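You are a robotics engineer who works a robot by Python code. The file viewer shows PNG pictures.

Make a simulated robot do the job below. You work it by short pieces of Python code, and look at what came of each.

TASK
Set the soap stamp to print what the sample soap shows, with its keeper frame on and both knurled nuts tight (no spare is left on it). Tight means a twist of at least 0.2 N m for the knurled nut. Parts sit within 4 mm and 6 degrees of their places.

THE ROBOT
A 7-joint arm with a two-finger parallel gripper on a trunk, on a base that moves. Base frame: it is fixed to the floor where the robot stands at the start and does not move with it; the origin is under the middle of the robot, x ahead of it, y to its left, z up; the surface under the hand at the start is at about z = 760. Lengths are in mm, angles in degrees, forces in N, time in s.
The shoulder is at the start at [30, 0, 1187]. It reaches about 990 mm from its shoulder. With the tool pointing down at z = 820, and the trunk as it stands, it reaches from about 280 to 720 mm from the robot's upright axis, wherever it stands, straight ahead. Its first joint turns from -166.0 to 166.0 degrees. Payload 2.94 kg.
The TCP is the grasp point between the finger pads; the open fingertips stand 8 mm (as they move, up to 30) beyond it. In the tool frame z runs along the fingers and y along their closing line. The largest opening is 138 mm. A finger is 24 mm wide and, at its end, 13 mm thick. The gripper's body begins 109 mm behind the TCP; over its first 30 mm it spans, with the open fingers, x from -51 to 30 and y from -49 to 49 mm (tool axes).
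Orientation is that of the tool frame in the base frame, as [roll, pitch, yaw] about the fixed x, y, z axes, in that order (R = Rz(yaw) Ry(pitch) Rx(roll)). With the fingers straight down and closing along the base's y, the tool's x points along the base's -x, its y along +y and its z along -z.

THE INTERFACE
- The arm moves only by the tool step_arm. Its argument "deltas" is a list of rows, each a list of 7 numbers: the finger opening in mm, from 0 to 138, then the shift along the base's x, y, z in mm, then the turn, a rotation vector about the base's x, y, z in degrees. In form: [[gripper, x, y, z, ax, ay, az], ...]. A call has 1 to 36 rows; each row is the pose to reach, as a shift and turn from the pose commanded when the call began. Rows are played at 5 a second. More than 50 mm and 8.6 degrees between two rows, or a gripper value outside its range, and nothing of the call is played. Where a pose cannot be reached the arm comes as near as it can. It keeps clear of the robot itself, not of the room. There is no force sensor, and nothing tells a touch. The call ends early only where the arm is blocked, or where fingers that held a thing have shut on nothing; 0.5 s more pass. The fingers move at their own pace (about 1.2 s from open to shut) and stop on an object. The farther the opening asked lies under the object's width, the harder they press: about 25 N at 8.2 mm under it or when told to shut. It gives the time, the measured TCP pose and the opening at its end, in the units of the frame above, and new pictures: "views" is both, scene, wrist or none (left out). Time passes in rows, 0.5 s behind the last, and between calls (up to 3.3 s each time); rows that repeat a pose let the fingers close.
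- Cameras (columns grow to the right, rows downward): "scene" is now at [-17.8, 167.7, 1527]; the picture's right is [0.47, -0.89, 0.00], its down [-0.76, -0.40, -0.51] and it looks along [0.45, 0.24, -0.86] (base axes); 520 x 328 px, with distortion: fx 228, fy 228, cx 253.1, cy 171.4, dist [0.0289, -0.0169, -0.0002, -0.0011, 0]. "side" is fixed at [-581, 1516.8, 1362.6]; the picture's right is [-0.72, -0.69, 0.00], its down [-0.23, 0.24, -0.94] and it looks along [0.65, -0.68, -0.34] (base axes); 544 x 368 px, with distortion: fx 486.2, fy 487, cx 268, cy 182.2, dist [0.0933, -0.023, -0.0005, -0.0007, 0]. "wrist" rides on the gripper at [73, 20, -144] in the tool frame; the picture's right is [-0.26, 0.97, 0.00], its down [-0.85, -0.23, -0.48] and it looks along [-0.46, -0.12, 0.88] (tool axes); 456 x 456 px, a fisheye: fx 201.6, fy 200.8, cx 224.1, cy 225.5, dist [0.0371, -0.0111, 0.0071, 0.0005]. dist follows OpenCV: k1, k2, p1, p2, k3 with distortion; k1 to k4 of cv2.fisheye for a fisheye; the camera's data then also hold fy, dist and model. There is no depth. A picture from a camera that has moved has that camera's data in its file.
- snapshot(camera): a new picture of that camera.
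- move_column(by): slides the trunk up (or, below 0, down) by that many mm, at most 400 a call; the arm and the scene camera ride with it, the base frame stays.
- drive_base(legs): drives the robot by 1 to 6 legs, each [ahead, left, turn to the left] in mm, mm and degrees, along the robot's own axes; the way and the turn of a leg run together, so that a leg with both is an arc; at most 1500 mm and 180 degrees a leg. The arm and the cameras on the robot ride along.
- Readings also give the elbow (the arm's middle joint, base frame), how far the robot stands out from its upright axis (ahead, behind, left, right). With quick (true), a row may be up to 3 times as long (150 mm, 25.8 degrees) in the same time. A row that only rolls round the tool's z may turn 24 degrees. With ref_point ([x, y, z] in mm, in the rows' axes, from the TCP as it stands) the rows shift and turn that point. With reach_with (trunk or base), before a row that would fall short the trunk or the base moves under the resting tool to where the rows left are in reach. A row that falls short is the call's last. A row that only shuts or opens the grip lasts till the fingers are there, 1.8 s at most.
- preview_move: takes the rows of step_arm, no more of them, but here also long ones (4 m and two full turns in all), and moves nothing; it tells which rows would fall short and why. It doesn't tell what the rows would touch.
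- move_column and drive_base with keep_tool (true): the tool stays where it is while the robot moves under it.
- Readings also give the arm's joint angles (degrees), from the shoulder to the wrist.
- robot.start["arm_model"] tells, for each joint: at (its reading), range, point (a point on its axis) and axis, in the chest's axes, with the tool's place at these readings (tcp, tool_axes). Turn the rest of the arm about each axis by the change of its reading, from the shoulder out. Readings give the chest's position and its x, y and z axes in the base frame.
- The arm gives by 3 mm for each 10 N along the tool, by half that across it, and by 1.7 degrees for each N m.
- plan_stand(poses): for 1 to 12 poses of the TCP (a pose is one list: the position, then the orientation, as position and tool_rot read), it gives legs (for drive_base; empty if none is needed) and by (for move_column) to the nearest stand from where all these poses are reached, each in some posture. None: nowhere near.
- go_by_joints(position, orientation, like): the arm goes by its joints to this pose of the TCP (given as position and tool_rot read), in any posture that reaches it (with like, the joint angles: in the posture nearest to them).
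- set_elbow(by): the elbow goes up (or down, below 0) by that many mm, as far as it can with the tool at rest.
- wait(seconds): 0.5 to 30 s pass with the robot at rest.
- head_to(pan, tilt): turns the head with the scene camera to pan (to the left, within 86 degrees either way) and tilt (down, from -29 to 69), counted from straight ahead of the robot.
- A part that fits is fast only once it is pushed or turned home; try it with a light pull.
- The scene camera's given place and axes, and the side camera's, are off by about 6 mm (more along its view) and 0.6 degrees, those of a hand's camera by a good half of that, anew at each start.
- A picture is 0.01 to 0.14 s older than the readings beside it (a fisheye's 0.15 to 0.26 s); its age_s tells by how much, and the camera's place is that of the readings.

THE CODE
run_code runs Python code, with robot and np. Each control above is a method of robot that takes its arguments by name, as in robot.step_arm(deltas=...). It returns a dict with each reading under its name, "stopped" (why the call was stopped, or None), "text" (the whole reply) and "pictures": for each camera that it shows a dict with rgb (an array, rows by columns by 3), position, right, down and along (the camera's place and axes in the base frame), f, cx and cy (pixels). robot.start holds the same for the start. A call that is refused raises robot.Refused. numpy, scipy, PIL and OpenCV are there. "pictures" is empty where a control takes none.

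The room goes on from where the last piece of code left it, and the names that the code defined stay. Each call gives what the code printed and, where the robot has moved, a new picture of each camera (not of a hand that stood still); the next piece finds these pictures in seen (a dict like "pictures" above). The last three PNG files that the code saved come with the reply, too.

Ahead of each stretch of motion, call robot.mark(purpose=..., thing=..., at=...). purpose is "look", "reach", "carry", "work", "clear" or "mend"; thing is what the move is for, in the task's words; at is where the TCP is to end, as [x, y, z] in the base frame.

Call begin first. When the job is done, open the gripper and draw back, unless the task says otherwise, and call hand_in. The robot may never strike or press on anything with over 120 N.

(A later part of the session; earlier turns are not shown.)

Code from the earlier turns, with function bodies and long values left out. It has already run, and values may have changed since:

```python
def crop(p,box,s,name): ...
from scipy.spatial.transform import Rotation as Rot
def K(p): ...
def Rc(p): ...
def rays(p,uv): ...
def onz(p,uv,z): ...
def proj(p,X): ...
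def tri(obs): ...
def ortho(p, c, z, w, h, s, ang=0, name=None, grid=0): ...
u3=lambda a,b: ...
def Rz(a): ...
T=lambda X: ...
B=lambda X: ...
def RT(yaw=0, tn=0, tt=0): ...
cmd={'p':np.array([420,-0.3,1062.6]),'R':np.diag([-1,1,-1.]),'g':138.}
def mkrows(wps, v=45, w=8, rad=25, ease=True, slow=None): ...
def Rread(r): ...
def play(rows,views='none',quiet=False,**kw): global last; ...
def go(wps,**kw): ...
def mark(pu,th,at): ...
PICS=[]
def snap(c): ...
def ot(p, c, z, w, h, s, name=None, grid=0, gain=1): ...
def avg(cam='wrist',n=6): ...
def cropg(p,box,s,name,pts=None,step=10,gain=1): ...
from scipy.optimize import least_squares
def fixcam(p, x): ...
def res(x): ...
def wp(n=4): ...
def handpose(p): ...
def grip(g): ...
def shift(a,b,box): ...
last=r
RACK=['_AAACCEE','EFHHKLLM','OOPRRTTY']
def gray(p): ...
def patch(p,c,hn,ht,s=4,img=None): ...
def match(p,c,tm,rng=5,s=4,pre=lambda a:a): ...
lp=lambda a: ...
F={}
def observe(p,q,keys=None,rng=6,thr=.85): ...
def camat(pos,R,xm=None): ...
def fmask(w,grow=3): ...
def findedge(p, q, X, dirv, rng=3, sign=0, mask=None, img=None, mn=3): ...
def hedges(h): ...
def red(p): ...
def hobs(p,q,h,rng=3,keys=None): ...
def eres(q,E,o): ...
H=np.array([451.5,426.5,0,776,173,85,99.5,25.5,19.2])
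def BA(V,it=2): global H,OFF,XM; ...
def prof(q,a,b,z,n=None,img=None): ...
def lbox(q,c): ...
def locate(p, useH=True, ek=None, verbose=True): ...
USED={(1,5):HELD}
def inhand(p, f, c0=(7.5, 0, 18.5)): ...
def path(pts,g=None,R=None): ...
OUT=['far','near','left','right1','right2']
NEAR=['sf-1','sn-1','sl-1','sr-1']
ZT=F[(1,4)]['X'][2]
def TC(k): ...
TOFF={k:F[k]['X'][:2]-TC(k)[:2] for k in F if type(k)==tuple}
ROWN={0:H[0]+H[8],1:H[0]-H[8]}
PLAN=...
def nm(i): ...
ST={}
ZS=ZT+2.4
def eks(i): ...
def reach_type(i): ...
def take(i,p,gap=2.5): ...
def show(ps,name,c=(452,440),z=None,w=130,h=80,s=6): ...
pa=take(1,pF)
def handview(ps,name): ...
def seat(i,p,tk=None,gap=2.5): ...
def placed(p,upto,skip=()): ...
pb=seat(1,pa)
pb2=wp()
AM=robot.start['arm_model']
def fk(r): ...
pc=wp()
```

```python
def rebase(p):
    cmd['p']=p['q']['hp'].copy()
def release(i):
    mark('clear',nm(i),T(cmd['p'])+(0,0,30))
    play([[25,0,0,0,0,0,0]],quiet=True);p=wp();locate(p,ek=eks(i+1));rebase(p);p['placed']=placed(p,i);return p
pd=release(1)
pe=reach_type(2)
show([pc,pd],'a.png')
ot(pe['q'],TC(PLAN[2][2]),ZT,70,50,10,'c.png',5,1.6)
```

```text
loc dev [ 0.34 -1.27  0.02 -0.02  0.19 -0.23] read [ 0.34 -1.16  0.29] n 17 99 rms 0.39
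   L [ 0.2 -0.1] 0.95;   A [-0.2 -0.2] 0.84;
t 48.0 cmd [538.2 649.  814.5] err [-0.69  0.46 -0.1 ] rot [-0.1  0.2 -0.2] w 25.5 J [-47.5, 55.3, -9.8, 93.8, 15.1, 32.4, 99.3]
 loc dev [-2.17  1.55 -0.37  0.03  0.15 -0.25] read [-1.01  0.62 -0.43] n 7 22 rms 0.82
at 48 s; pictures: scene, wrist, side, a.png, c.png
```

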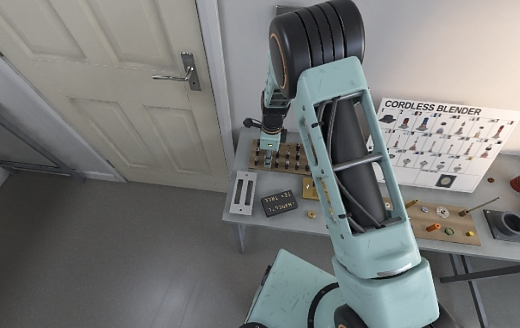

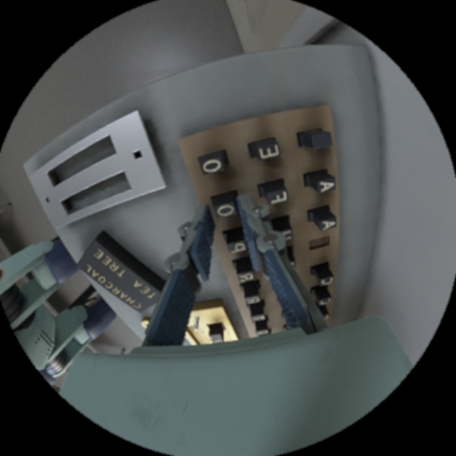

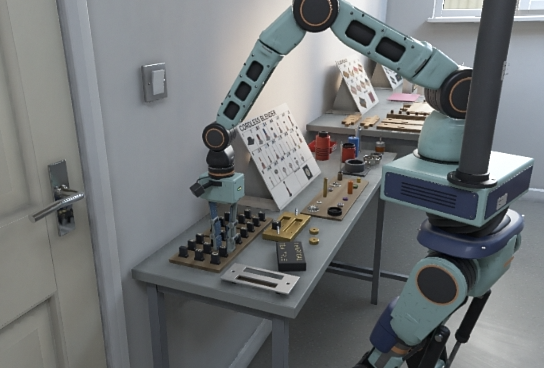

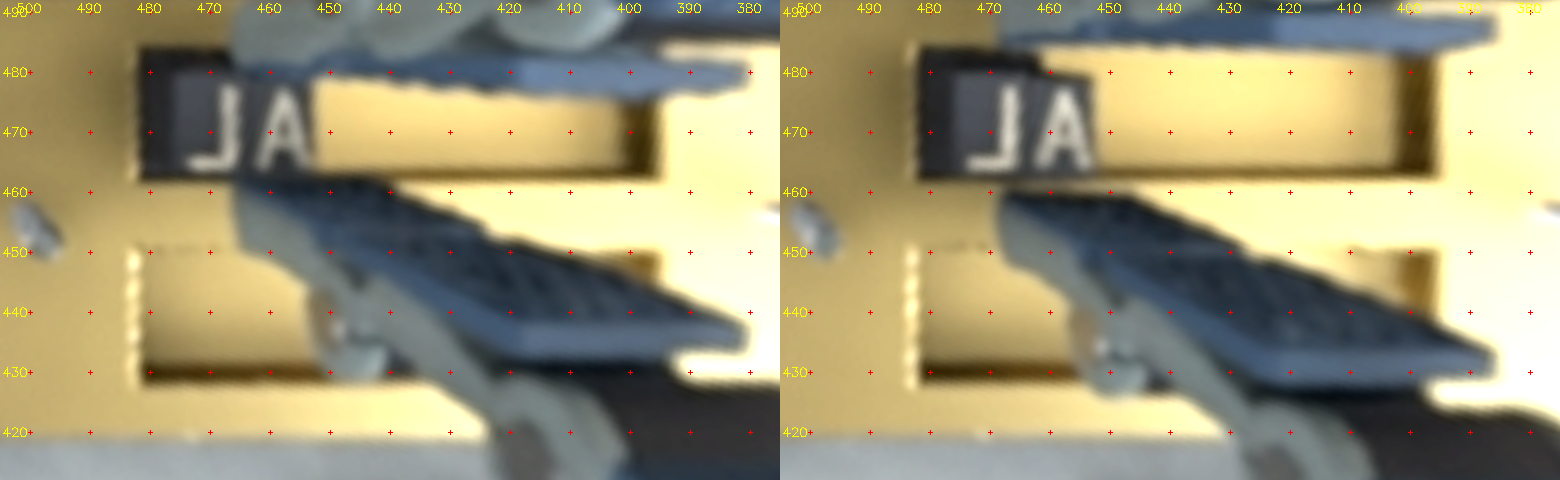

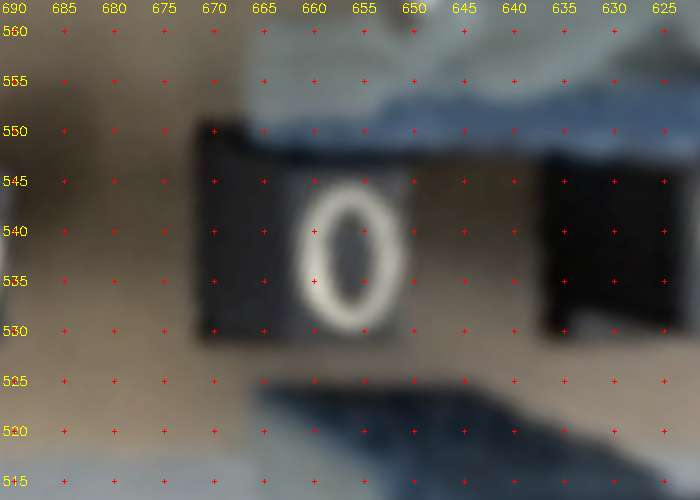

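```python
cmd['p']=cmd['p']+B((-.8,.8,-.2));BIAS=np.zeros(3);DZ=3.8;ZS=ZT+DZ;T0=470.1;GX=7.8
def placed(p,upto,skip=()):
    out={};q=p['q']
    for row,k,key in PLAN[:upto+1]:
        if key not in USED:continue
        c=np.array([ROWN[row],T0-12*k,ZS])
        X,cc=match(q,c,USED[key]['tm'][4:-4,4:-4],3,pre=lambda a:np.clip(a,50,150))
        if cc>.65: out[(row,k)]=X[:2]-TOFF[key]-c[:2];print('  ',RACK[key[0]][key[1]],out[(row,k)].round(1),'%.2f'%cc,end=';')
    print();return out
def reach_type(i):
    c=TC(PLAN[i][2]);tg=(c[0],c[1]-GX,814.5);a=T(cmd['p'])
    mark('reach',nm(i),tg)
    go([((a[0],a[1],848),None,None),((tg[0],tg[1],848),RT(90.15),25),((tg[0],tg[1],829),None,None)],v=[20,44,16],rad=12)
    p=wp();locate(p,ek=['left']);return p
def take(i,p,gap=3,zpre=20):
    row,k,key=PLAN[i];c=TC(key);h=T(p['q']['hp']);e=np.array([c[0],c[1]-GX,814.5])-h;assert np.abs(e[:2]).max()<3.5,e
    r=play([[25,*B((e[0],e[1],e[2]*.6)),0,0,0],[25,*B(e),0,0,0],[12,*B(e),0,0,0]],quiet=True);assert 16.5<r['width']<19.5,r['width']
    if key in F: USED[key]=F.pop(key)
    p=wp();q=locate(p,ek=['left']);h=T(q['hp']);ST.update(gx=float(c[1]-h[1]),gz=float(h[2]));print(' grip %.2f %.2f'%(ST['gx'],ST['gz']),h[0]-c[0],r['width']);ST['pg']=p
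    assert 6.2<ST['gx']<10
    tk=T0-12*k;tg=np.array([ROWN[row],tk-gap-ST['gx'],ST['gz']+zpre])-BIAS;a=T(cmd['p'])
    mark('carry',nm(i),(tg[0],tg[1]+gap,ST['gz']+DZ))
    go([((a[0],a[1],866),None,None),((tg[0],tg[1],866),None,None),(tg,None,None)],v=[22,44,16],rad=9)
    p=wp();locate(p,ek=eks(i));return p
def seat(i,p,tk=None,gap=2.5):
    row,k,key=PLAN[i];tk=T0+.3-12*k if tk is None else tk;d=p['d'];assert np.abs(d[:3]).max()<3,d
    n=ROWN[row]-d[0];t=tk-ST['gx']-d[1];z=ST['gz']+DZ-d[2]
    path([(n,t-gap*.8,z+12.5),(n,t-gap*.7,z+7.5),(n,t-gap*.3,z+3),(n,t,z+1.5),(n,t,z)])
    p=wp();locate(p,ek=eks(i+1));ST['drift']=p['d'][:3]-d[:3];print('  seat drift',ST['drift']);return p
def release(i):
    mark('clear',nm(i),T(cmd['p'])+(0,0,30))
    play([[25,0,0,0,0,0,0]],quiet=True);p=wp();locate(p,ek=eks(i+1));p['placed']=placed(p,i);return p
def cycle(i,p,nxt=True):
    pa=take(i,p);pb=seat(i,pa);assert np.abs(ST['drift']).max()<1.5
    pc=release(i);show([pa,pc],'a.png');handview((ST['pg'],pa,pb),'b.png')
    return reach_type(i+1) if nxt else pc
pe=cycle(2,pe)
```

```text
loc dev [-0.25  0.35 -0.14 -0.02  0.26 -0.23] read [0.43 0.19 0.21] n 8 22 rms 0.72
 grip 8.20 814.54 1.123379408482947 17.9
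t 51.7 cmd [471.02 434.9  834.54] err [ 1.29 -1.75 -0.54] rot [-0.2  0.1 -0.2] w 17.9 J [-21.7, 44.3, -7.5, 115.6, 14.5, 21.1, 72.9]
 loc dev [ 1.16 -2.39  2.34 -0.04  0.08 -0.06] read [ 1.03 -2.13 -0.42] n 19 113 rms 0.52
t 53.0 cmd [469.86 440.59 815.99] err [ 1.99 -2.91  1.21] rot [-0.2 -0.2 -0.3] w 17.9 J [-22.0, 46.6, -6.8, 115.5, 15.2, 18.5, 73.1]
 loc dev [ 1.14 -1.76  2.63 -0.08 -0.23 -0.13] read [ 0.95 -2.28  0.97] n 17 102 rms 0.44
  seat drift [-0.02  0.63  0.29]
 loc dev [-0.5  -0.53 -0.14 -0.16  0.18 -0.14] read [-0.26 -0.87  0.23] n 18 104 rms 0.36
   L [0.4 0.7] 0.95;   A [-0.1  0.4] 0.97;   O [0.2 1.1] 0.75;
t 55.9 cmd [629.9 528.7 829. ] err [ 3.97 -0.08  0.7 ] rot [-0.2   0.3  -0.35] w 25.3 J [-32.3, 60.7, -10.0, 77.1, 12.4, 43.6, 88.5]
 loc dev [ 2.27  0.96  0.1  -0.19  0.3  -0.35] read [2.9  0.86 1.19] n 17 60 rms 0.56
at 56 s; pictures: scene, wrist, side, a.png, b.png
```

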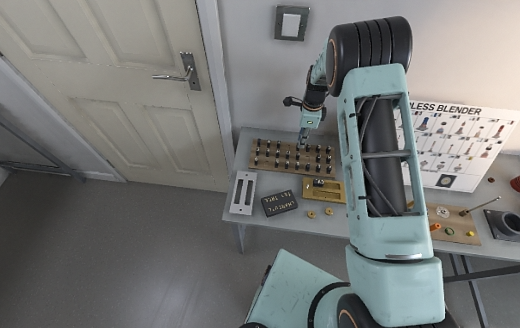

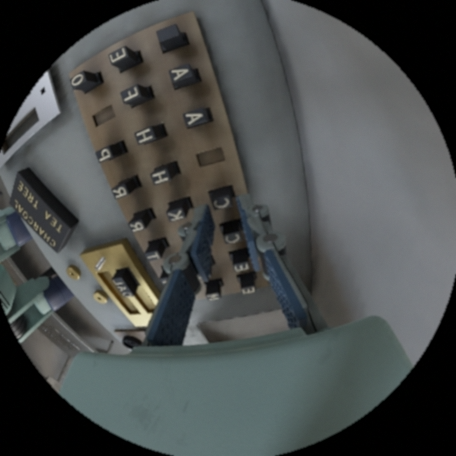

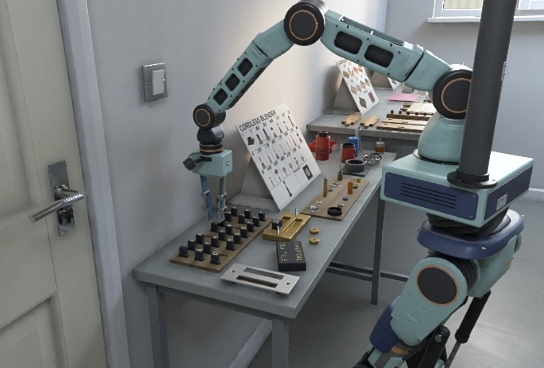

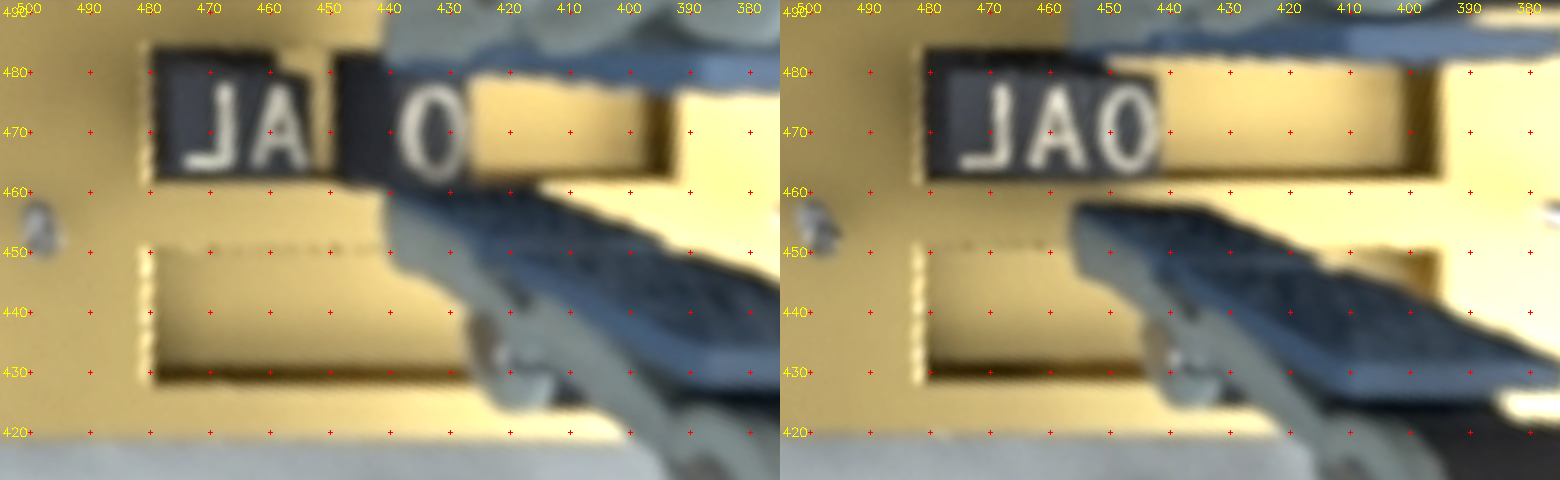

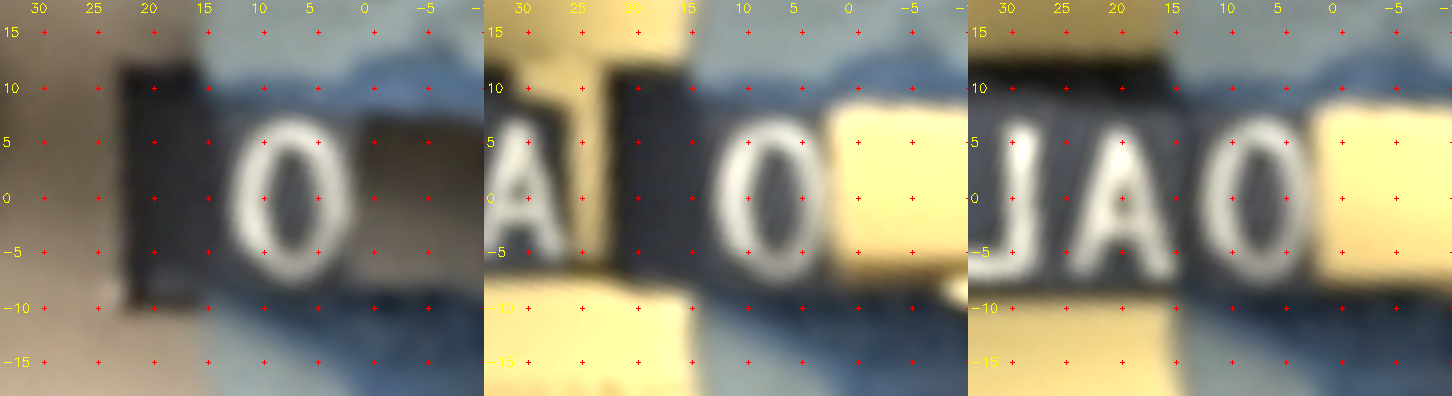

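```python
def holderfit(p,keys):
    q=p['q'];eo=hobs(p,q,H,2,keys);o={k:v for k,v in p['obs'].items() if k in F}
    X=B(np.array([F[k]['X'] for k in o]));u=np.array(list(o.values()))
    def res(x):
        qq=camat(q['hp']+B(x[:3]),Rot.from_rotvec(B(x[3:6]),degrees=True).as_matrix()@q['hR']);h=H.copy();h[:3]+=x[6:9]
        return np.r_[(proj(qq,X)-u).ravel()/.2,eres(qq,hedges(h),eo)/.5,x[:6]/[1,1,1,.1,.1,.1]]
    s=least_squares(res,np.zeros(9),loss='soft_l1');return s.x
for p in PICS:
    if 'd' in p and T(p['q']['hp'])[0]<480: print(p['read']['time_s'],holderfit(p,OUT+NEAR)[[0,1,2,6,7,8]]);placed(p,2)
```

```text
35.4 [-0.02  0.01  0.   -0.05  0.08 -0.02]

36.8 [ 0.09 -0.25  0.05  0.02  0.03  0.09]
   L [-0.   0.5] 0.82;
37.4 [-0.03  0.01 -0.03  0.01  0.08  0.05]
   L [0.4 0.1] 0.88;
43.3 [0.   0.04 0.   0.02 0.16 0.  ]
   L [ 0.2 -0.1] 0.96;
43.3 [ 0.01  0.04  0.    0.02  0.15 -0.01]
   L [ 0.2 -0.1] 0.96;
44.3 [ 0.01 -0.   -0.07  0.16  0.16  0.08]
   L [ 0.3 -0.1] 0.95;   A [-0. -1.] 0.81;
44.3 [ 0.01 -0.   -0.07  0.18  0.16  0.09]
   L [ 0.3 -0.1] 0.95;   A [-0. -1.] 0.81;
44.7 [-0.03  0.03 -0.03  0.12  0.12  0.08]
   L [0.3 0. ] 0.96;   A [0.  0.2] 0.79;
45.6 [-0.04  0.04  0.01 -0.05  0.11  0.01]
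   L [0.4 0.1] 0.95;   A [-0.1  0.1] 0.83;
51.7 [-0.02  0.   -0.02 -0.04  0.11 -0.06]
   L [0.3 0.1] 0.95;   A [-0.1  0.1] 0.96;
53.0 [-0.01  0.01 -0.01 -0.04  0.07 -0.07]
   L [0.5 0.8] 0.96;   A [-0.1  0.6] 0.97;
53.6 [-0.04  0.03 -0.01 -0.1   0.06 -0.09]
   L [0.4 0.7] 0.95;   A [-0.1  0.4] 0.97;   O [0.2 1.1] 0.75;
at 56 s; pictures: none, as the robot has not moved
```

```python
T0=470.4
pe=cycle(3,pe)
pe=cycle(4,pe)
```

```text
loc dev [ 1.7   1.17 -0.85 -0.08  0.25  0.2 ] read [ 1.57  0.96 -0.65] n 16 58 rms 0.50
 grip 7.59 813.54 -0.5726328356951171 18.1
t 60.1 cmd [471.02 423.81 833.54] err [ 0.43  0.38 -1.34] rot [-0.2   0.4   0.15] w 18.1 J [-20.5, 44.4, -7.3, 115.4, 13.7, 21.2, 72.1]
 loc dev [-0.13  0.19 -1.35 -0.15  0.27  0.26] read [-0.22  0.46 -1.3 ] n 17 113 rms 0.41
t 61.4 cmd [471.15 426.91 818.69] err [ 0.76 -1.19  0.91] rot [-0.2   0.4   0.15] w 18.1 J [-20.2, 46.4, -6.8, 114.9, 14.1, 19.6, 71.9]
 loc dev [-0.3  -1.69  0.68 -0.16  0.28  0.24] read [-0.34 -1.47  0.56] n 14 103 rms 0.38
  seat drift [-0.17 -1.89  2.03]
Traceback (most recent call last):
  File "code34", line 3, in <module>
    pe=cycle(3,pe)
  File "code32", line 35, in cycle
    pa=take(i,p);pb=seat(i,pa);assert np.abs(ST['drift']).max()<1.5
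                                      ^^^^^^^^^^^^^^^^^^^^^^^^^^^^^
AssertionError
at 61 s; pictures: scene, wrist, side
```

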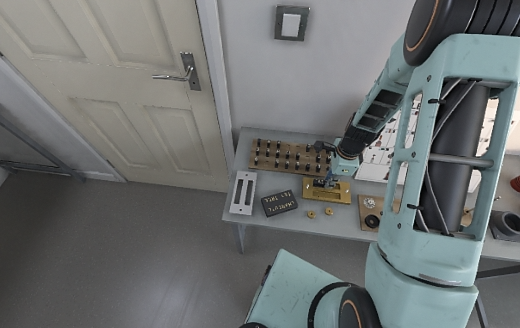

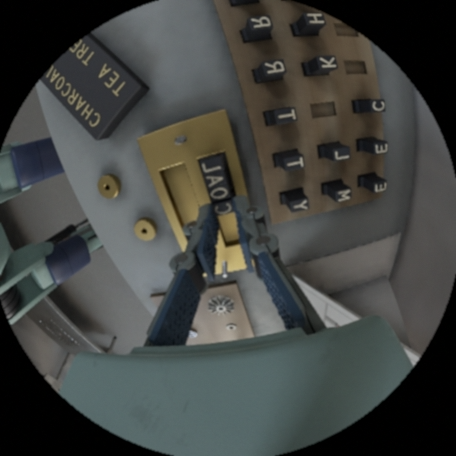

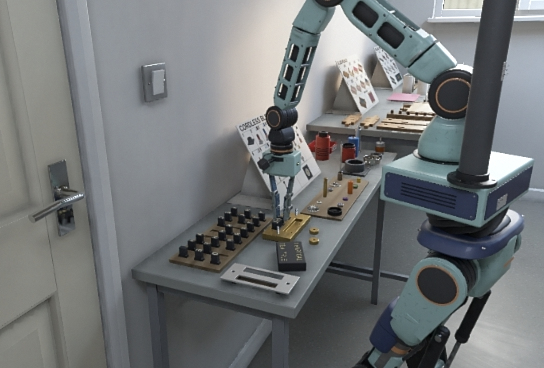

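```python
def snug(i,p,tk=None,n=3):
    row,k,key=PLAN[i];tk=T0+.3-12*k if tk is None else tk
    for it in range(n):
        e=np.array([ROWN[row],tk-ST['gx'],ST['gz']+DZ])-T(p['q']['hp']);print('  left',e)
        if e[1]<.55 and e[2]>-1.3: return p
        assert np.abs(e).max()<3.5
        e[0]*=.5;e[1]=max(e[1],0);e[2]=min(e[2],0)
        play([[cmd['g'],*B(e),0,0,0]],quiet=True);p=wp();locate(p,ek=eks(i+1))
    raise RuntimeError('not snug')
pb=PICS[-1];placed(pb,3)
pb2=snug(3,pb,n=2);placed(pb2,3)
pc=release(3);show([pb,pc],'a.png');handview((ST['pg'],pb,pb2),'b.png')
pe=reach_type(4)
```

```text
L [0.3 0.4] 0.96;   A [-0.1  0.1] 0.97;   O [0.5 0.7] 0.86;
  left [ 0.17  1.89 -2.03]
 loc dev [-0.28 -2.94  1.18 -0.2   0.25  0.22] read [-0.81 -3.17  0.04] n 15 104 rms 0.43
  left [ 0.06  1.24 -0.49]
 loc dev [-0.51 -3.03  0.51 -0.24  0.24  0.2 ] read [-0.89 -4.36  0.55] n 15 104 rms 0.46
Traceback (most recent call last):
  File "code35", line 12, in <module>
    pb2=snug(3,pb,n=2);placed(pb2,3)
  File "code35", line 10, in snug
    raise RuntimeError('not snug')
RuntimeError: not snug
at 62 s; pictures: scene, wrist, side
```

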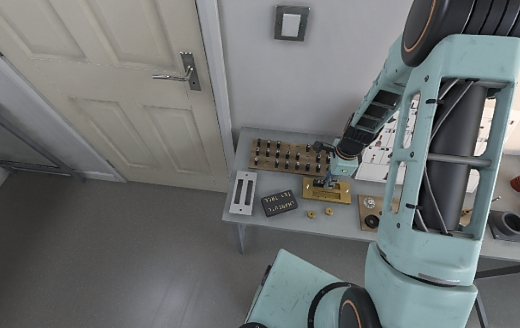

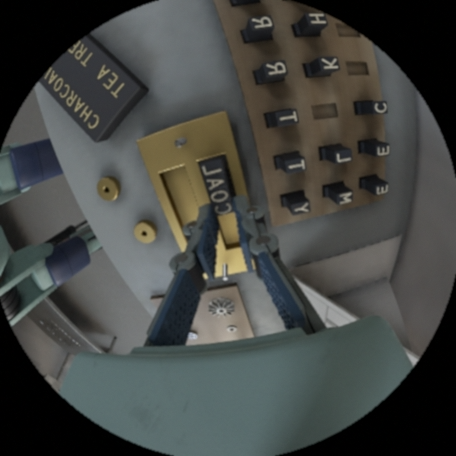

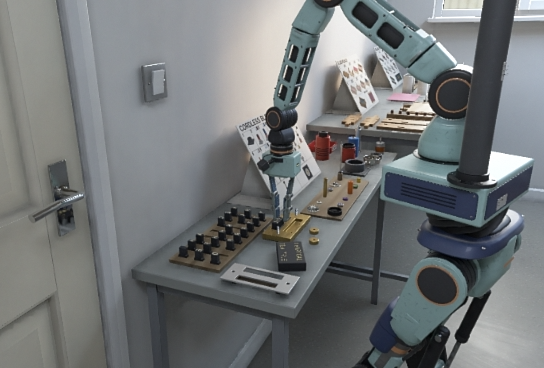

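```python
pb2=snug(3,PICS[-1],n=1);placed(pb2,3);print(holderfit(pb2,OUT+NEAR)[6:])
pc=release(3);show([pb,pc],'a.png');handview((ST['pg'],pb,pb2),'b.png')
pe=reach_type(4)
for p in PICS[-22:]:
    if 'd' in p: print(p['read']['time_s'],T(p['cmd']['p']),p['d'][:3],T(fk(p['read'])-p['cmd']['p'])-p['d'][:3],p['read']['joint angles'],p['read']['width'])
```

```text
left [0.26 0.09 0.67]
   L [0.3 0.5] 0.96;   A [-0.2  0.1] 0.97;   O [0.3 0.7] 0.95;
[-0.02  0.12 -0.05]
 loc dev [-0.9  -1.33  0.34  0.1   0.27  0.24] read [-0.61 -1.89  0.47] n 15 105 rms 0.42
   L [0.4 0.4] 0.95;   A [-0.1 -0. ] 0.97;   O [0.4 0.6] 0.93;   C [-0.5  0.5] 0.80;
t 64.5 cmd [538.1 528.7 829. ] err [2.04 0.47 0.8 ] rot [ 0.   -0.    0.15] w 25.1 J [-34.5, 50.6, -9.9, 100.9, 15.5, 29.9, 84.5]
 loc dev [ 0.75 -0.6   3.02  0.1   0.09  0.1 ] read [0.83 0.69 0.9 ] n 21 64 rms 0.63
37.4 [471.7 462.2 815.5] [-0.51  0.59 -0.9 ] [ 0.89 -1.5   0.72] [-24.2, 46.9, -5.8, 115.2, 13.4, 18.6, 77.7] 24.4
39.8 [630.05 569.77 815.  ] [-0.33  0.43  0.48] [ 0.68 -2.42  0.14] [-35.5, 62.5, -9.3, 76.0, 12.2, 42.5, 92.3] 24.4
40.6 [630.56 569.77 815.  ] [-0.3  -0.28 -0.44] [ 1.25 -2.21  1.43] [-35.4, 62.6, -9.3, 75.7, 12.2, 42.7, 92.3] 17.9
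43.3 [471.52 448.19 834.06] [ 0.24 -1.71  0.75] [ 0.04 -1.03 -0.03] [-22.9, 44.0, -6.8, 116.0, 13.4, 20.8, 75.6] 17.9
43.3 [471.52 448.19 834.06] [ 0.23 -1.71  0.75] [ 0.05 -1.03 -0.03] [-22.9, 44.0, -6.8, 116.0, 13.4, 20.8, 75.6] 17.9
44.3 [470.78 452.7  816.21] [-0.23 -2.67  2.56] [ 0.98 -0.62  0.17] [-23.1, 46.3, -6.3, 115.5, 13.9, 18.9, 75.8] 17.9
44.3 [470.78 452.7  816.21] [-0.23 -2.67  2.55] [ 0.98 -0.62  0.17] [-23.1, 46.3, -6.3, 115.5, 13.9, 18.9, 75.8] 17.9
44.7 [470.98 453.5  814.41] [-0.41 -2.56  3.39] [ 1.   -0.95  0.26] [-23.2, 46.5, -6.4, 115.2, 13.9, 19.2, 75.9] 17.9
45.6 [470.98 453.5  814.41] [ 0.34 -1.27  0.02] [ 1.88  0.18 -0.63] [-23.3, 46.9, -6.3, 115.0, 14.0, 18.9, 75.9] 25.5
48.0 [538.2 649.  814.5] [-2.17  1.55 -0.37] [ 1.04 -0.77 -0.68] [-47.5, 55.3, -9.8, 93.8, 15.1, 32.4, 99.3] 25.5
49.2 [539.47 647.95 814.67] [-0.25  0.35 -0.14] [ 0.57 -0.92 -0.13] [-47.1, 55.4, -9.8, 93.3, 15.0, 32.9, 99.0] 17.9
51.7 [471.02 434.9  834.54] [ 1.16 -2.39  2.34] [-0.09  0.02 -3.13] [-21.7, 44.3, -7.5, 115.6, 14.5, 21.1, 72.9] 17.9
53.0 [469.86 440.59 815.99] [ 1.14 -1.76  2.63] [-0.03 -0.55 -1.96] [-22.0, 46.6, -6.8, 115.5, 15.2, 18.5, 73.1] 17.9
53.6 [469.86 440.59 815.99] [-0.5  -0.53 -0.14] [ 0.68 -0.05 -0.73] [-22.4, 46.9, -7.0, 115.2, 15.2, 19.0, 73.5] 25.3
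55.9 [629.9 528.7 829. ] [2.27 0.96 0.1 ] [-0.06 -0.15  0.01] [-32.3, 60.7, -10.0, 77.1, 12.4, 43.6, 88.5] 25.3
57.3 [627.63 527.74 814.4 ] [ 1.7   1.17 -0.85] [ 0.43 -0.97  1.07] [-32.0, 62.0, -9.7, 77.3, 12.6, 42.0, 87.7] 18.1
60.1 [471.02 423.81 833.54] [-0.13  0.19 -1.35] [0.79 0.05 0.69] [-20.5, 44.4, -7.3, 115.4, 13.7, 21.2, 72.1] 18.1
61.4 [471.15 426.91 818.69] [-0.3  -1.69  0.68] [ 0.94 -0.53 -0.42] [-20.2, 46.4, -6.8, 114.9, 14.1, 19.6, 71.9] 18.1
61.9 [471.23 428.8  816.66] [-0.28 -2.94  1.18] [ 0.07  0.9  -1.12] [-20.5, 46.7, -6.8, 114.9, 14.2, 19.4, 72.1] 18.1
62.2 [471.26 430.04 816.17] [-0.51 -3.03  0.51] [ 0.66 -0.54  0.05] [-20.5, 46.7, -6.8, 114.9, 14.2, 19.3, 72.2] 18.1
62.8 [471.26 430.04 816.17] [-0.9  -1.33  0.34] [ 0.12 -0.78  0.02] [-20.1, 46.7, -6.4, 114.9, 14.3, 19.5, 71.9] 25.1
64.5 [538.1 528.7 829. ] [ 0.75 -0.6   3.02] [ 0.18 -0.88 -2.67] [-34.5, 50.6, -9.9, 100.9, 15.5, 29.9, 84.5] 25.1
at 65 s; pictures: scene, wrist, side, a.png, b.png
```

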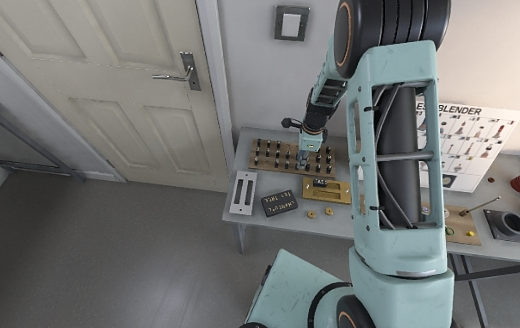

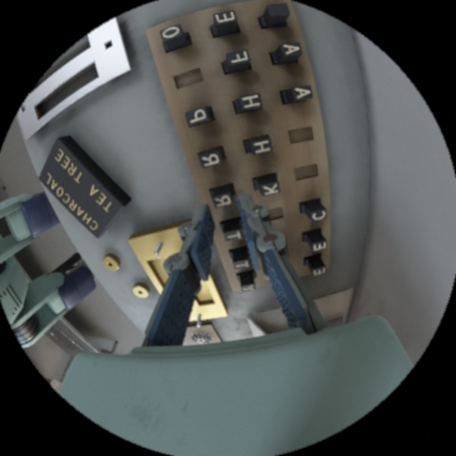

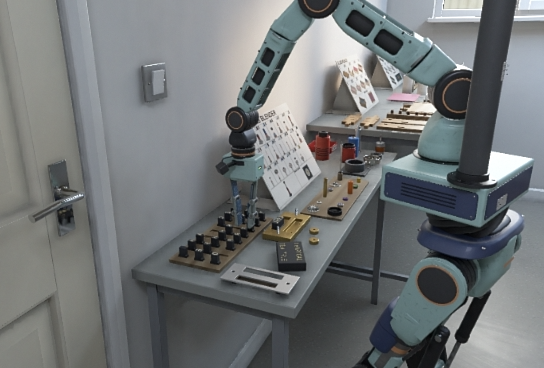

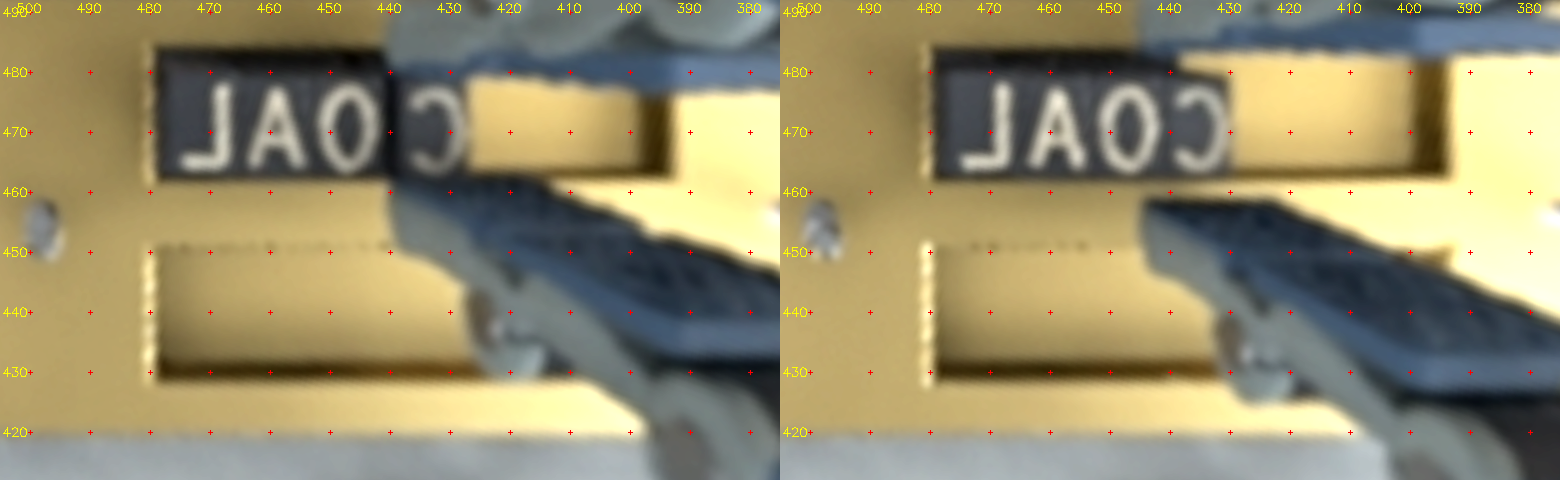

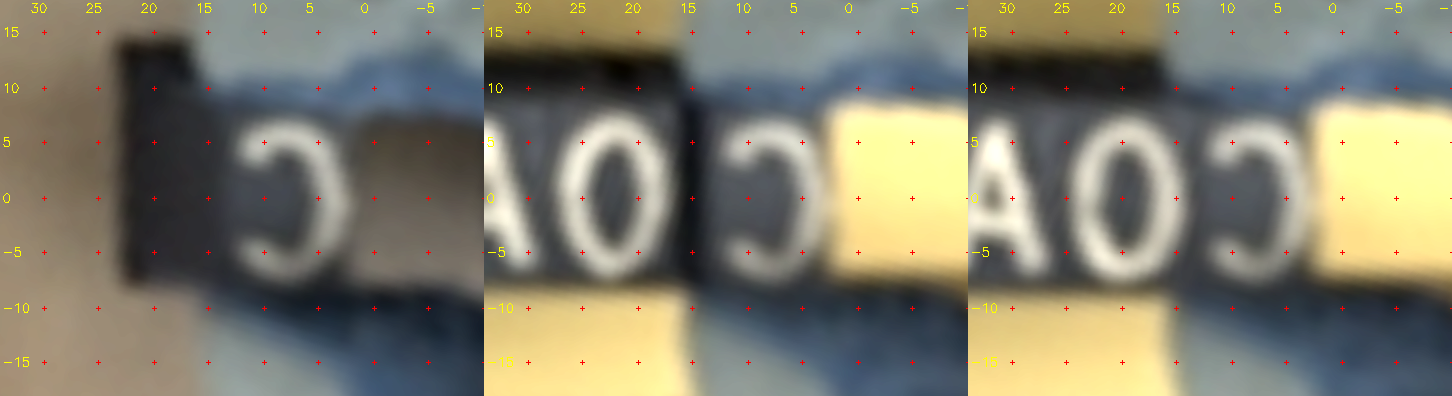

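```python
def settle(s=.5):
    global last
    last=robot.wait(seconds=s);return last
r=settle();print(r['time_s']);pe=wp();locate(pe,ek=['left']);print(T(fk(last)-cmd['p']))
pa=take(4,pe);print(T(fk(last)-cmd['p']))
r=settle();print(r['time_s']);pa=wp();locate(pa,ek=eks(4));print(T(fk(last)-cmd['p']))
def seat(i,p,tk=None,gap=2.5):
    row,k,key=PLAN[i];tk=T0+.5-12*k if tk is None else tk;d=p['d'];assert np.abs(d[:3]).max()<3,d
    n=ROWN[row]-d[0];t=tk-ST['gx']-d[1];z=ST['gz']+DZ-d[2]
    path([(n,t-gap*.9,z+12.5),(n,t-gap*.7,z+7.5),(n,t-gap*.3,z+3),(n,t,z+1.2),(n,t+.2,z+.4),(n,t+.2,z)])
    p=wp();locate(p,ek=eks(i+1));ST['drift']=p['d'][:3]-d[:3];print('  seat drift',ST['drift']);return p
pb=seat(4,pa);print(T(fk(last)-cmd['p']));placed(pb,4)
show([pa,pb],'a.png')
```

```text
65.0
 loc dev [ 0.27 -0.32  0.53  0.18 -0.06  0.12] read [1.02 0.35 1.1 ] n 19 59 rms 0.47
[-0.05 -1.39  0.51]
 loc dev [-0.68 -0.03 -0.15  0.18 -0.06  0.15] read [-0.74 -0.07  0.29] n 17 53 rms 0.44
 grip 7.51 813.81 -0.9473364775068376 17.8
t 68.8 cmd [471.02 411.89 833.81] err [ 3.25 -1.12  0.49] rot [ 0.1  -0.1   0.15] w 17.8 J [-18.5, 44.4, -7.3, 115.1, 14.3, 21.4, 69.7]
 loc dev [ 1.6  -0.82 -0.6   0.16  0.04  0.25] read [ 2.67 -1.21  0.6 ] n 14 116 rms 0.48
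[ 1.44 -1.71  0.02]
69.3
 loc dev [ 1.72 -0.87  0.1   0.17 -0.03  0.22] read [ 2.58 -1.17  0.7 ] n 13 114 rms 0.41
[ 1.41 -1.7  -0.03]
t 70.5 cmd [469.3  416.46 817.51] err [ 1.59 -1.88  1.09] rot [ 0.   -0.2   0.05] w 17.8 J [-18.7, 46.3, -6.7, 115.2, 14.9, 19.0, 69.8]
 loc dev [ 1.19 -0.98  1.97  0.07 -0.2   0.12] read [ 0.97 -1.19  0.85] n 13 108 rms 0.41
  seat drift [-0.53 -0.11  1.87]
[ 2.   -1.57  1.54]
   L [0.2 0.4] 0.96;   A [-0.3  0.2] 0.97;   O [0.4 0.7] 0.94;   C [-0.4  0.6] 0.90;   R [-0.5 -0.1] 0.84;
at 71 s; pictures: scene, wrist, side, a.png
```

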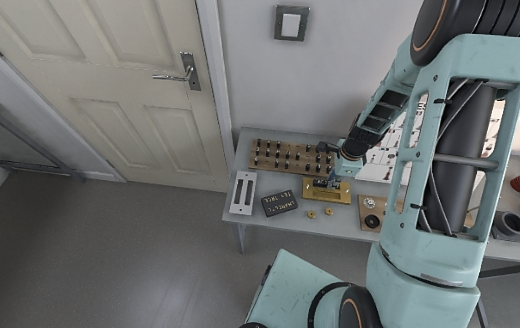

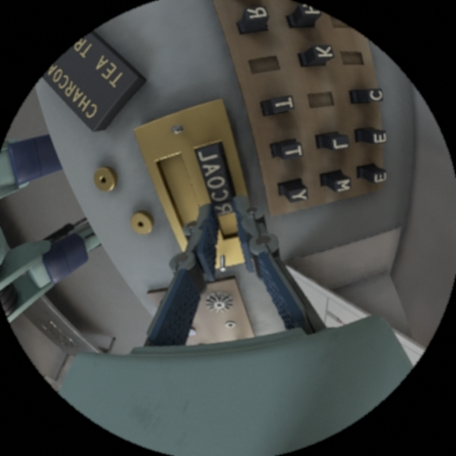

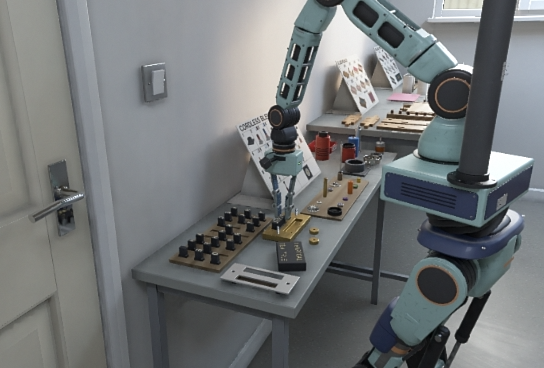

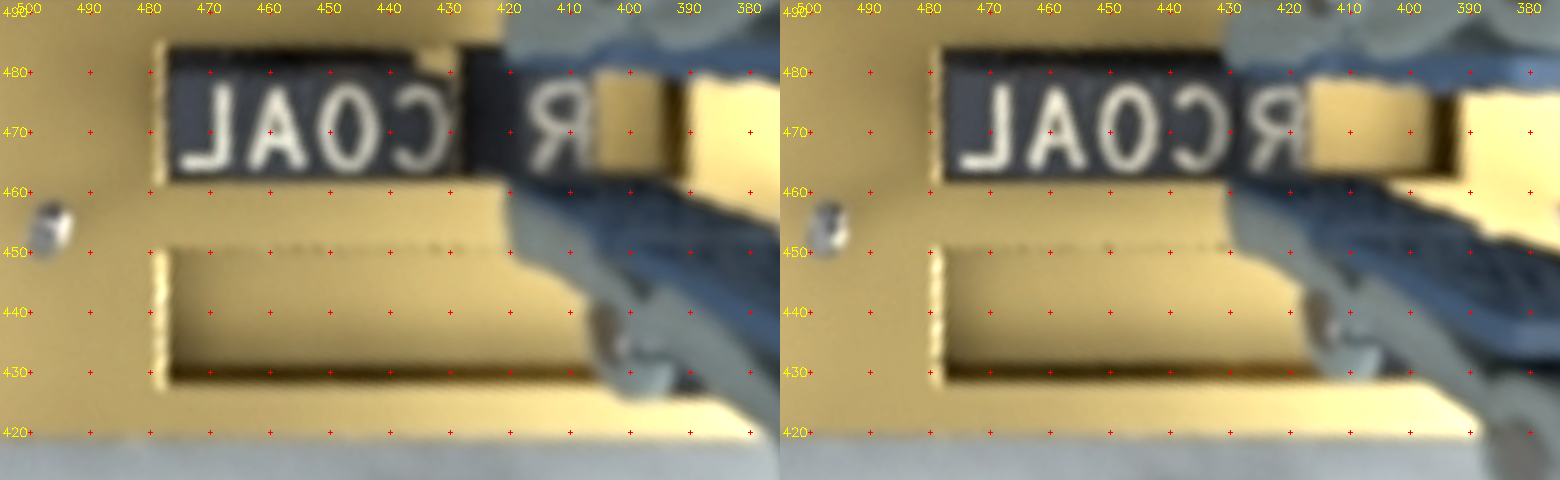

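```python
def finish(i,p,tk=None):
    row,k,key=PLAN[i];tk=T0+.5-12*k if tk is None else tk
    e=np.array([ROWN[row],tk-ST['gx'],ST['gz']+DZ])-T(p['q']['hp']);print('  left',e);assert np.abs(e).max()<3.2
    e[0]=0;e[1]=e[1]*1.3 if e[1]>.35 else 0;e[2]=min(e[2]+.3,0) if e[2]<-.9 else 0
    rows=[[cmd['g'],*B(e),0,0,0]] if np.any(e) else []
    if rows: play(rows,quiet=True)
    return release(i)
def cycle(i,p,nxt=True):
    pa=take(i,p);pa['d'][2]=T(fk(last)-cmd['p'])[2]
    pb=seat(i,pa);pc=finish(i,pb);show([pa,pc],'a.png');handview((ST['pg'],pa,pb),'b.png')
    o=pc['placed'].get(PLAN[i][:2]);assert o is None or o[1]>-1,o
    return reach_type(i+1) if nxt else pc
pc=finish(4,pb);pe=reach_type(5)
pe=cycle(5,pe)
pc=cycle(6,pe,False)
```

```text
left [ 0.53 -0.09 -1.87]
 loc dev [ 0.06 -0.54 -0.75  0.09  0.3   0.13] read [-0.3  -0.71 -0.31] n 12 103 rms 0.42
   L [0.3 0.4] 0.95;   A [-0.1  0.1] 0.97;   O [0.4 0.6] 0.93;   C [-0.4  0.2] 0.94;   R [-0.2  0.8] 0.85;
t 74.1 cmd [629.9 608.7 829. ] err [ 2.49 -0.2  -2.1 ] rot [-0.    0.1  -0.15] w 25.3 J [-40.9, 62.8, -12.5, 73.4, 15.6, 45.7, 93.9]
 loc dev [ 1.52  0.26 -0.49  0.06  0.2  -0.04] read [ 1.99 -0.28 -1.59] n 10 43 rms 0.42
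 loc dev [ 0.61  0.03 -0.34  0.1   0.06 -0.01] read [-0.39 -0.29 -0.52] n 8 42 rms 0.53
 grip 8.04 814.64 -0.9062647259540881 18.0
t 78.2 cmd [471.02 399.36 834.64] err [-0.39 -2.49 -0.64] rot [-0.    0.1   0.05] w 18.0 J [-17.3, 44.4, -7.8, 115.1, 15.0, 21.5, 67.5]
 loc dev [-0.31 -1.29  0.85  0.11  0.12  0.09] read [-0.87 -1.81  0.08] n 12 116 rms 0.50
t 79.7 cmd [471.33 404.35 817.81] err [ 0.59 -2.52  1.19] rot [-0.2   0.1  -0.05] w 18.0 J [-17.7, 46.8, -7.4, 114.4, 15.5, 19.7, 67.9]
 loc dev [ 0.27 -1.47  0.93 -0.08  0.14  0.05] read [ 0.22 -1.69  0.86] n 13 110 rms 0.45
  seat drift [ 0.58 -0.18  0.29]
  left [-0.58 -0.02 -0.29]
 loc dev [-0.13  0.37  0.29 -0.16  0.04  0.09] read [-0.45 -0.09  1.41] n 12 110 rms 0.47
   L [0.3 0.3] 0.96;   A [-0.1  0. ] 0.96;   O [0.3 0.6] 0.94;   C [-0.3  0.1] 0.93;   R [0.  0.7] 0.92;   A [0.6 0.4] 0.89;
t 82.4 cmd [584.  568.7 829. ] err [-0.32 -0.51 -1.7 ] rot [-0.2   0.2  -0.05] w 25.1 J [-39.2, 56.2, -12.3, 88.6, 16.8, 37.1, 88.6]
 loc dev [ 1.27  0.09 -0.32 -0.08  0.13 -0.06] read [-0.33 -0.44 -1.51] n 11 44 rms 0.64
 loc dev [-0.38 -0.29 -2.41 -0.    0.01 -0.02] read [-0.27 -0.64 -2.06] n 11 45 rms 0.44
 grip 8.18 812.41 -1.6489522427517613 18.3
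t 86.9 cmd [471.02 387.22 832.41] err [ 0.14 -0.99 -1.21] rot [-0.2   0.1  -0.05] w 18.1 J [-16.0, 45.0, -8.0, 114.6, 15.1, 21.4, 66.2]
 loc dev [-0.18 -0.11 -0.89 -0.12  0.06  0.06] read [-0.62 -0.87 -0.49] n 13 128 rms 0.52
t 88.3 cmd [471.19 391.03 816.36] err [ 1.66 -1.38  2.74] rot [-0.3  -0.   -0.05] w 18.1 J [-16.2, 47.0, -7.6, 114.0, 15.6, 19.8, 66.3]
 loc dev [ 0.55 -1.01  1.78 -0.29 -0.06 -0.  ] read [ 1.03 -0.93  2.35] n 12 122 rms 0.49
  seat drift [ 0.72 -0.9   1.93]
  left [-0.72  0.7  -1.93]
 loc dev [ 0.29  0.18  0.21  0.07 -0.07 -0.01] read [-0.45 -0.56  0.87] n 11 116 rms 0.53
   L [0.3 0.3] 0.96;   A [-0.3  0.1] 0.96;   O [0.3 0.5] 0.95;   C [-0.3  0.1] 0.95;   R [-0.   0.6] 0.94;   A [0.5 0.3] 0.96;   H [0.5 0.3] 0.95;
at 90 s; pictures: scene, wrist, side, a.png, b.png
```

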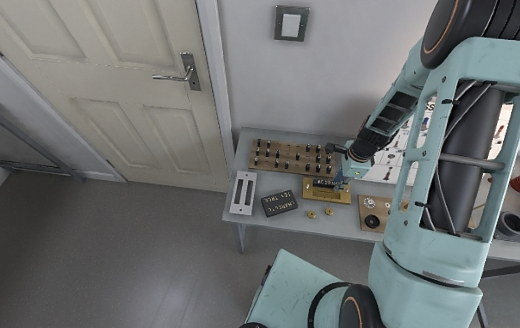

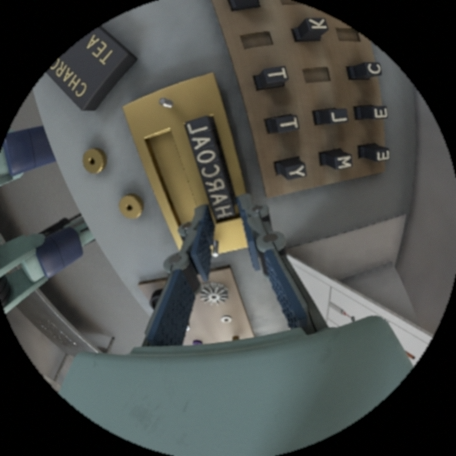

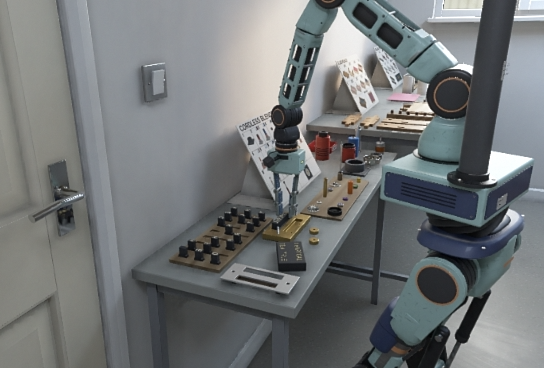

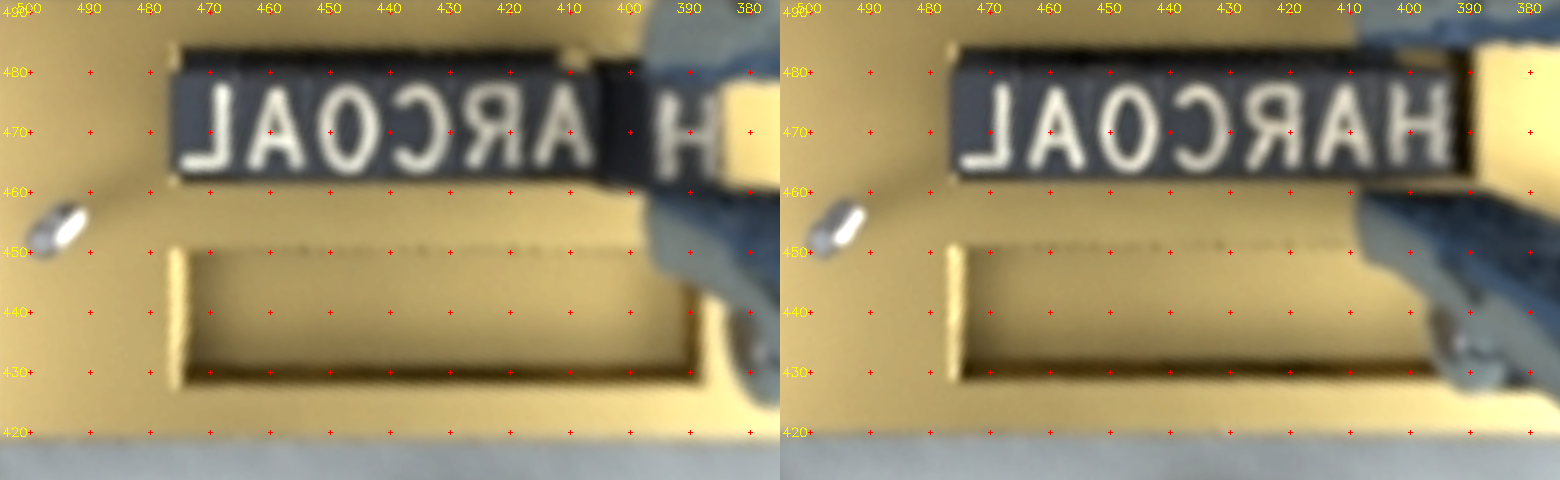

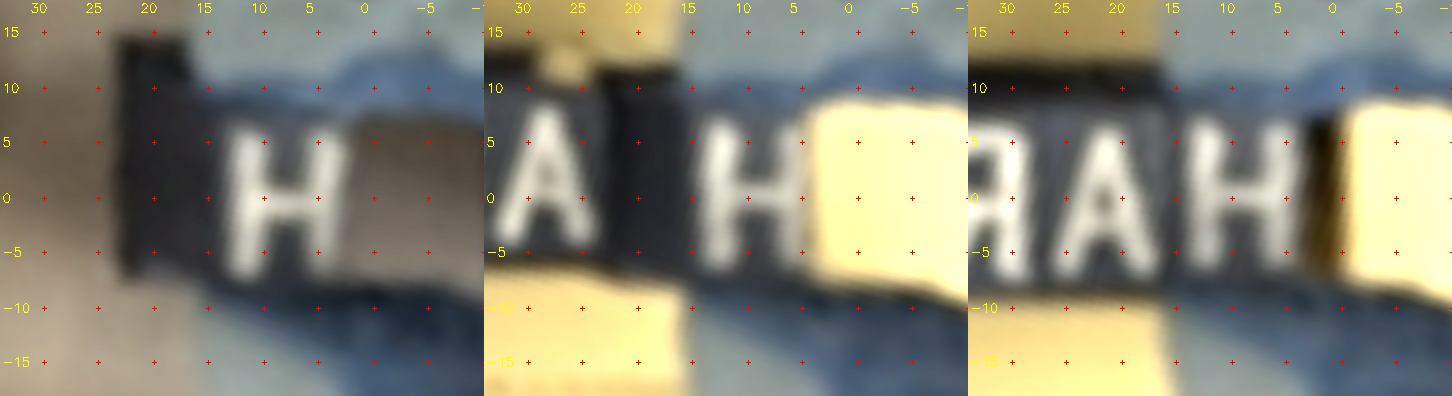

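```python
def take(i,p,gap=3,zpre=20):
    row,k,key=PLAN[i];c=TC(key);h=T(cmd['p'])+p['d'][:3]*[.45,.8,0]+[0,0,-.5];e=np.array([c[0],c[1]-GX,814.5])-h;assert np.abs(p['d'][:2]).max()<3.5,e
    r=play([[25,*B((e[0],e[1],e[2]*.6)),0,0,0],[25,*B(e),0,0,0],[12,*B(e),0,0,0]],quiet=True);assert 16.5<r['width']<19.5,r['width']
    if key in F: USED[key]=F.pop(key)
    p=wp();q=locate(p,ek=['left']);h=T(q['hp']);ST.update(gx=float(c[1]-h[1]),gz=float(h[2]));print(' grip %.2f %.2f'%(ST['gx'],ST['gz']),h[0]-c[0],r['width']);ST['pg']=p
    assert 6.2<ST['gx']<10
    tk=T0-12*k;tg=np.array([ROWN[row],tk-gap-ST['gx'],ST['gz']+zpre])-BIAS;a=T(cmd['p'])
    mark('carry',nm(i),(tg[0],tg[1]+gap,ST['gz']+DZ))
    go([((a[0],a[1],866),None,None),((tg[0],tg[1],866),None,None),(tg,None,None)],v=[20,44,14],rad=9)
    p=wp();locate(p,ek=eks(i));return p
pe=reach_type(7);pa=take(7,pe)
d=pa['d'];path([(ROWN[0]-d[0],386.1-ST['gx']-d[1],ST['gz']+DZ+14)]);settle()
pb=wp();locate(pb,ek=eks(7));print(T(pb['q']['hp'])+[-ROWN[0],ST['gx'],-ST['gz']-DZ]);placed(pb,6)
show([pa,pb],'a.png',c=(452,410));handview((ST['pg'],pa,pb),'b.png')
```

```text
t 91.8 cmd [629.9 488.7 829. ] err [0.11 0.09 0.9 ] rot [ 0.2  -0.1  -0.15] w 25.3 J [-29.5, 59.8, -11.9, 79.5, 15.5, 42.3, 81.9]
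 loc dev [-0.94  0.48  0.88  0.21 -0.04 -0.09] read [-1.52  0.06  1.43] n 12 50 rms 0.63
 loc dev [ 0.79 -0.19  1.57  0.29 -0.14 -0.14] read [ 0.91 -0.8   1.8 ] n 11 47 rms 0.48
 grip 8.37 816.57 1.2089141228447033 18.2
t 95.9 cmd [471.02 375.03 836.57] err [1.81 0.14 1.63] rot [-0.1   0.2  -0.15] w 18.2 J [-15.3, 44.6, -9.1, 114.0, 16.5, 22.9, 63.4]
 loc dev [ 0.96 -0.11  0.77 -0.04  0.24 -0.01] read [ 0.88 -0.15  1.72] n 11 139 rms 0.53
t 96.5 cmd [470.06 377.84 834.37] err [-0.04 -0.46  0.43] rot [-0.1   0.2  -0.15] w 18.2 J [-15.5, 44.8, -9.0, 114.1, 16.7, 22.5, 63.6]
 loc dev [ 0.68 -0.48  0.51 -0.02  0.19 -0.02] read [-0.09 -0.96  0.54] n 10 126 rms 0.65
[ -0.28 385.73  14.51]
   L [0.3 0.3] 0.96;   A [-0.4 -0. ] 0.97;   O [0.3 0.6] 0.95;   C [-0.4  0.2] 0.95;   R [-0.2  0.6] 0.93;   A [0.3 0.2] 0.97;   H [0.5 0.5] 0.88;
at 97 s; pictures: scene, wrist, side, a.png, b.png
```

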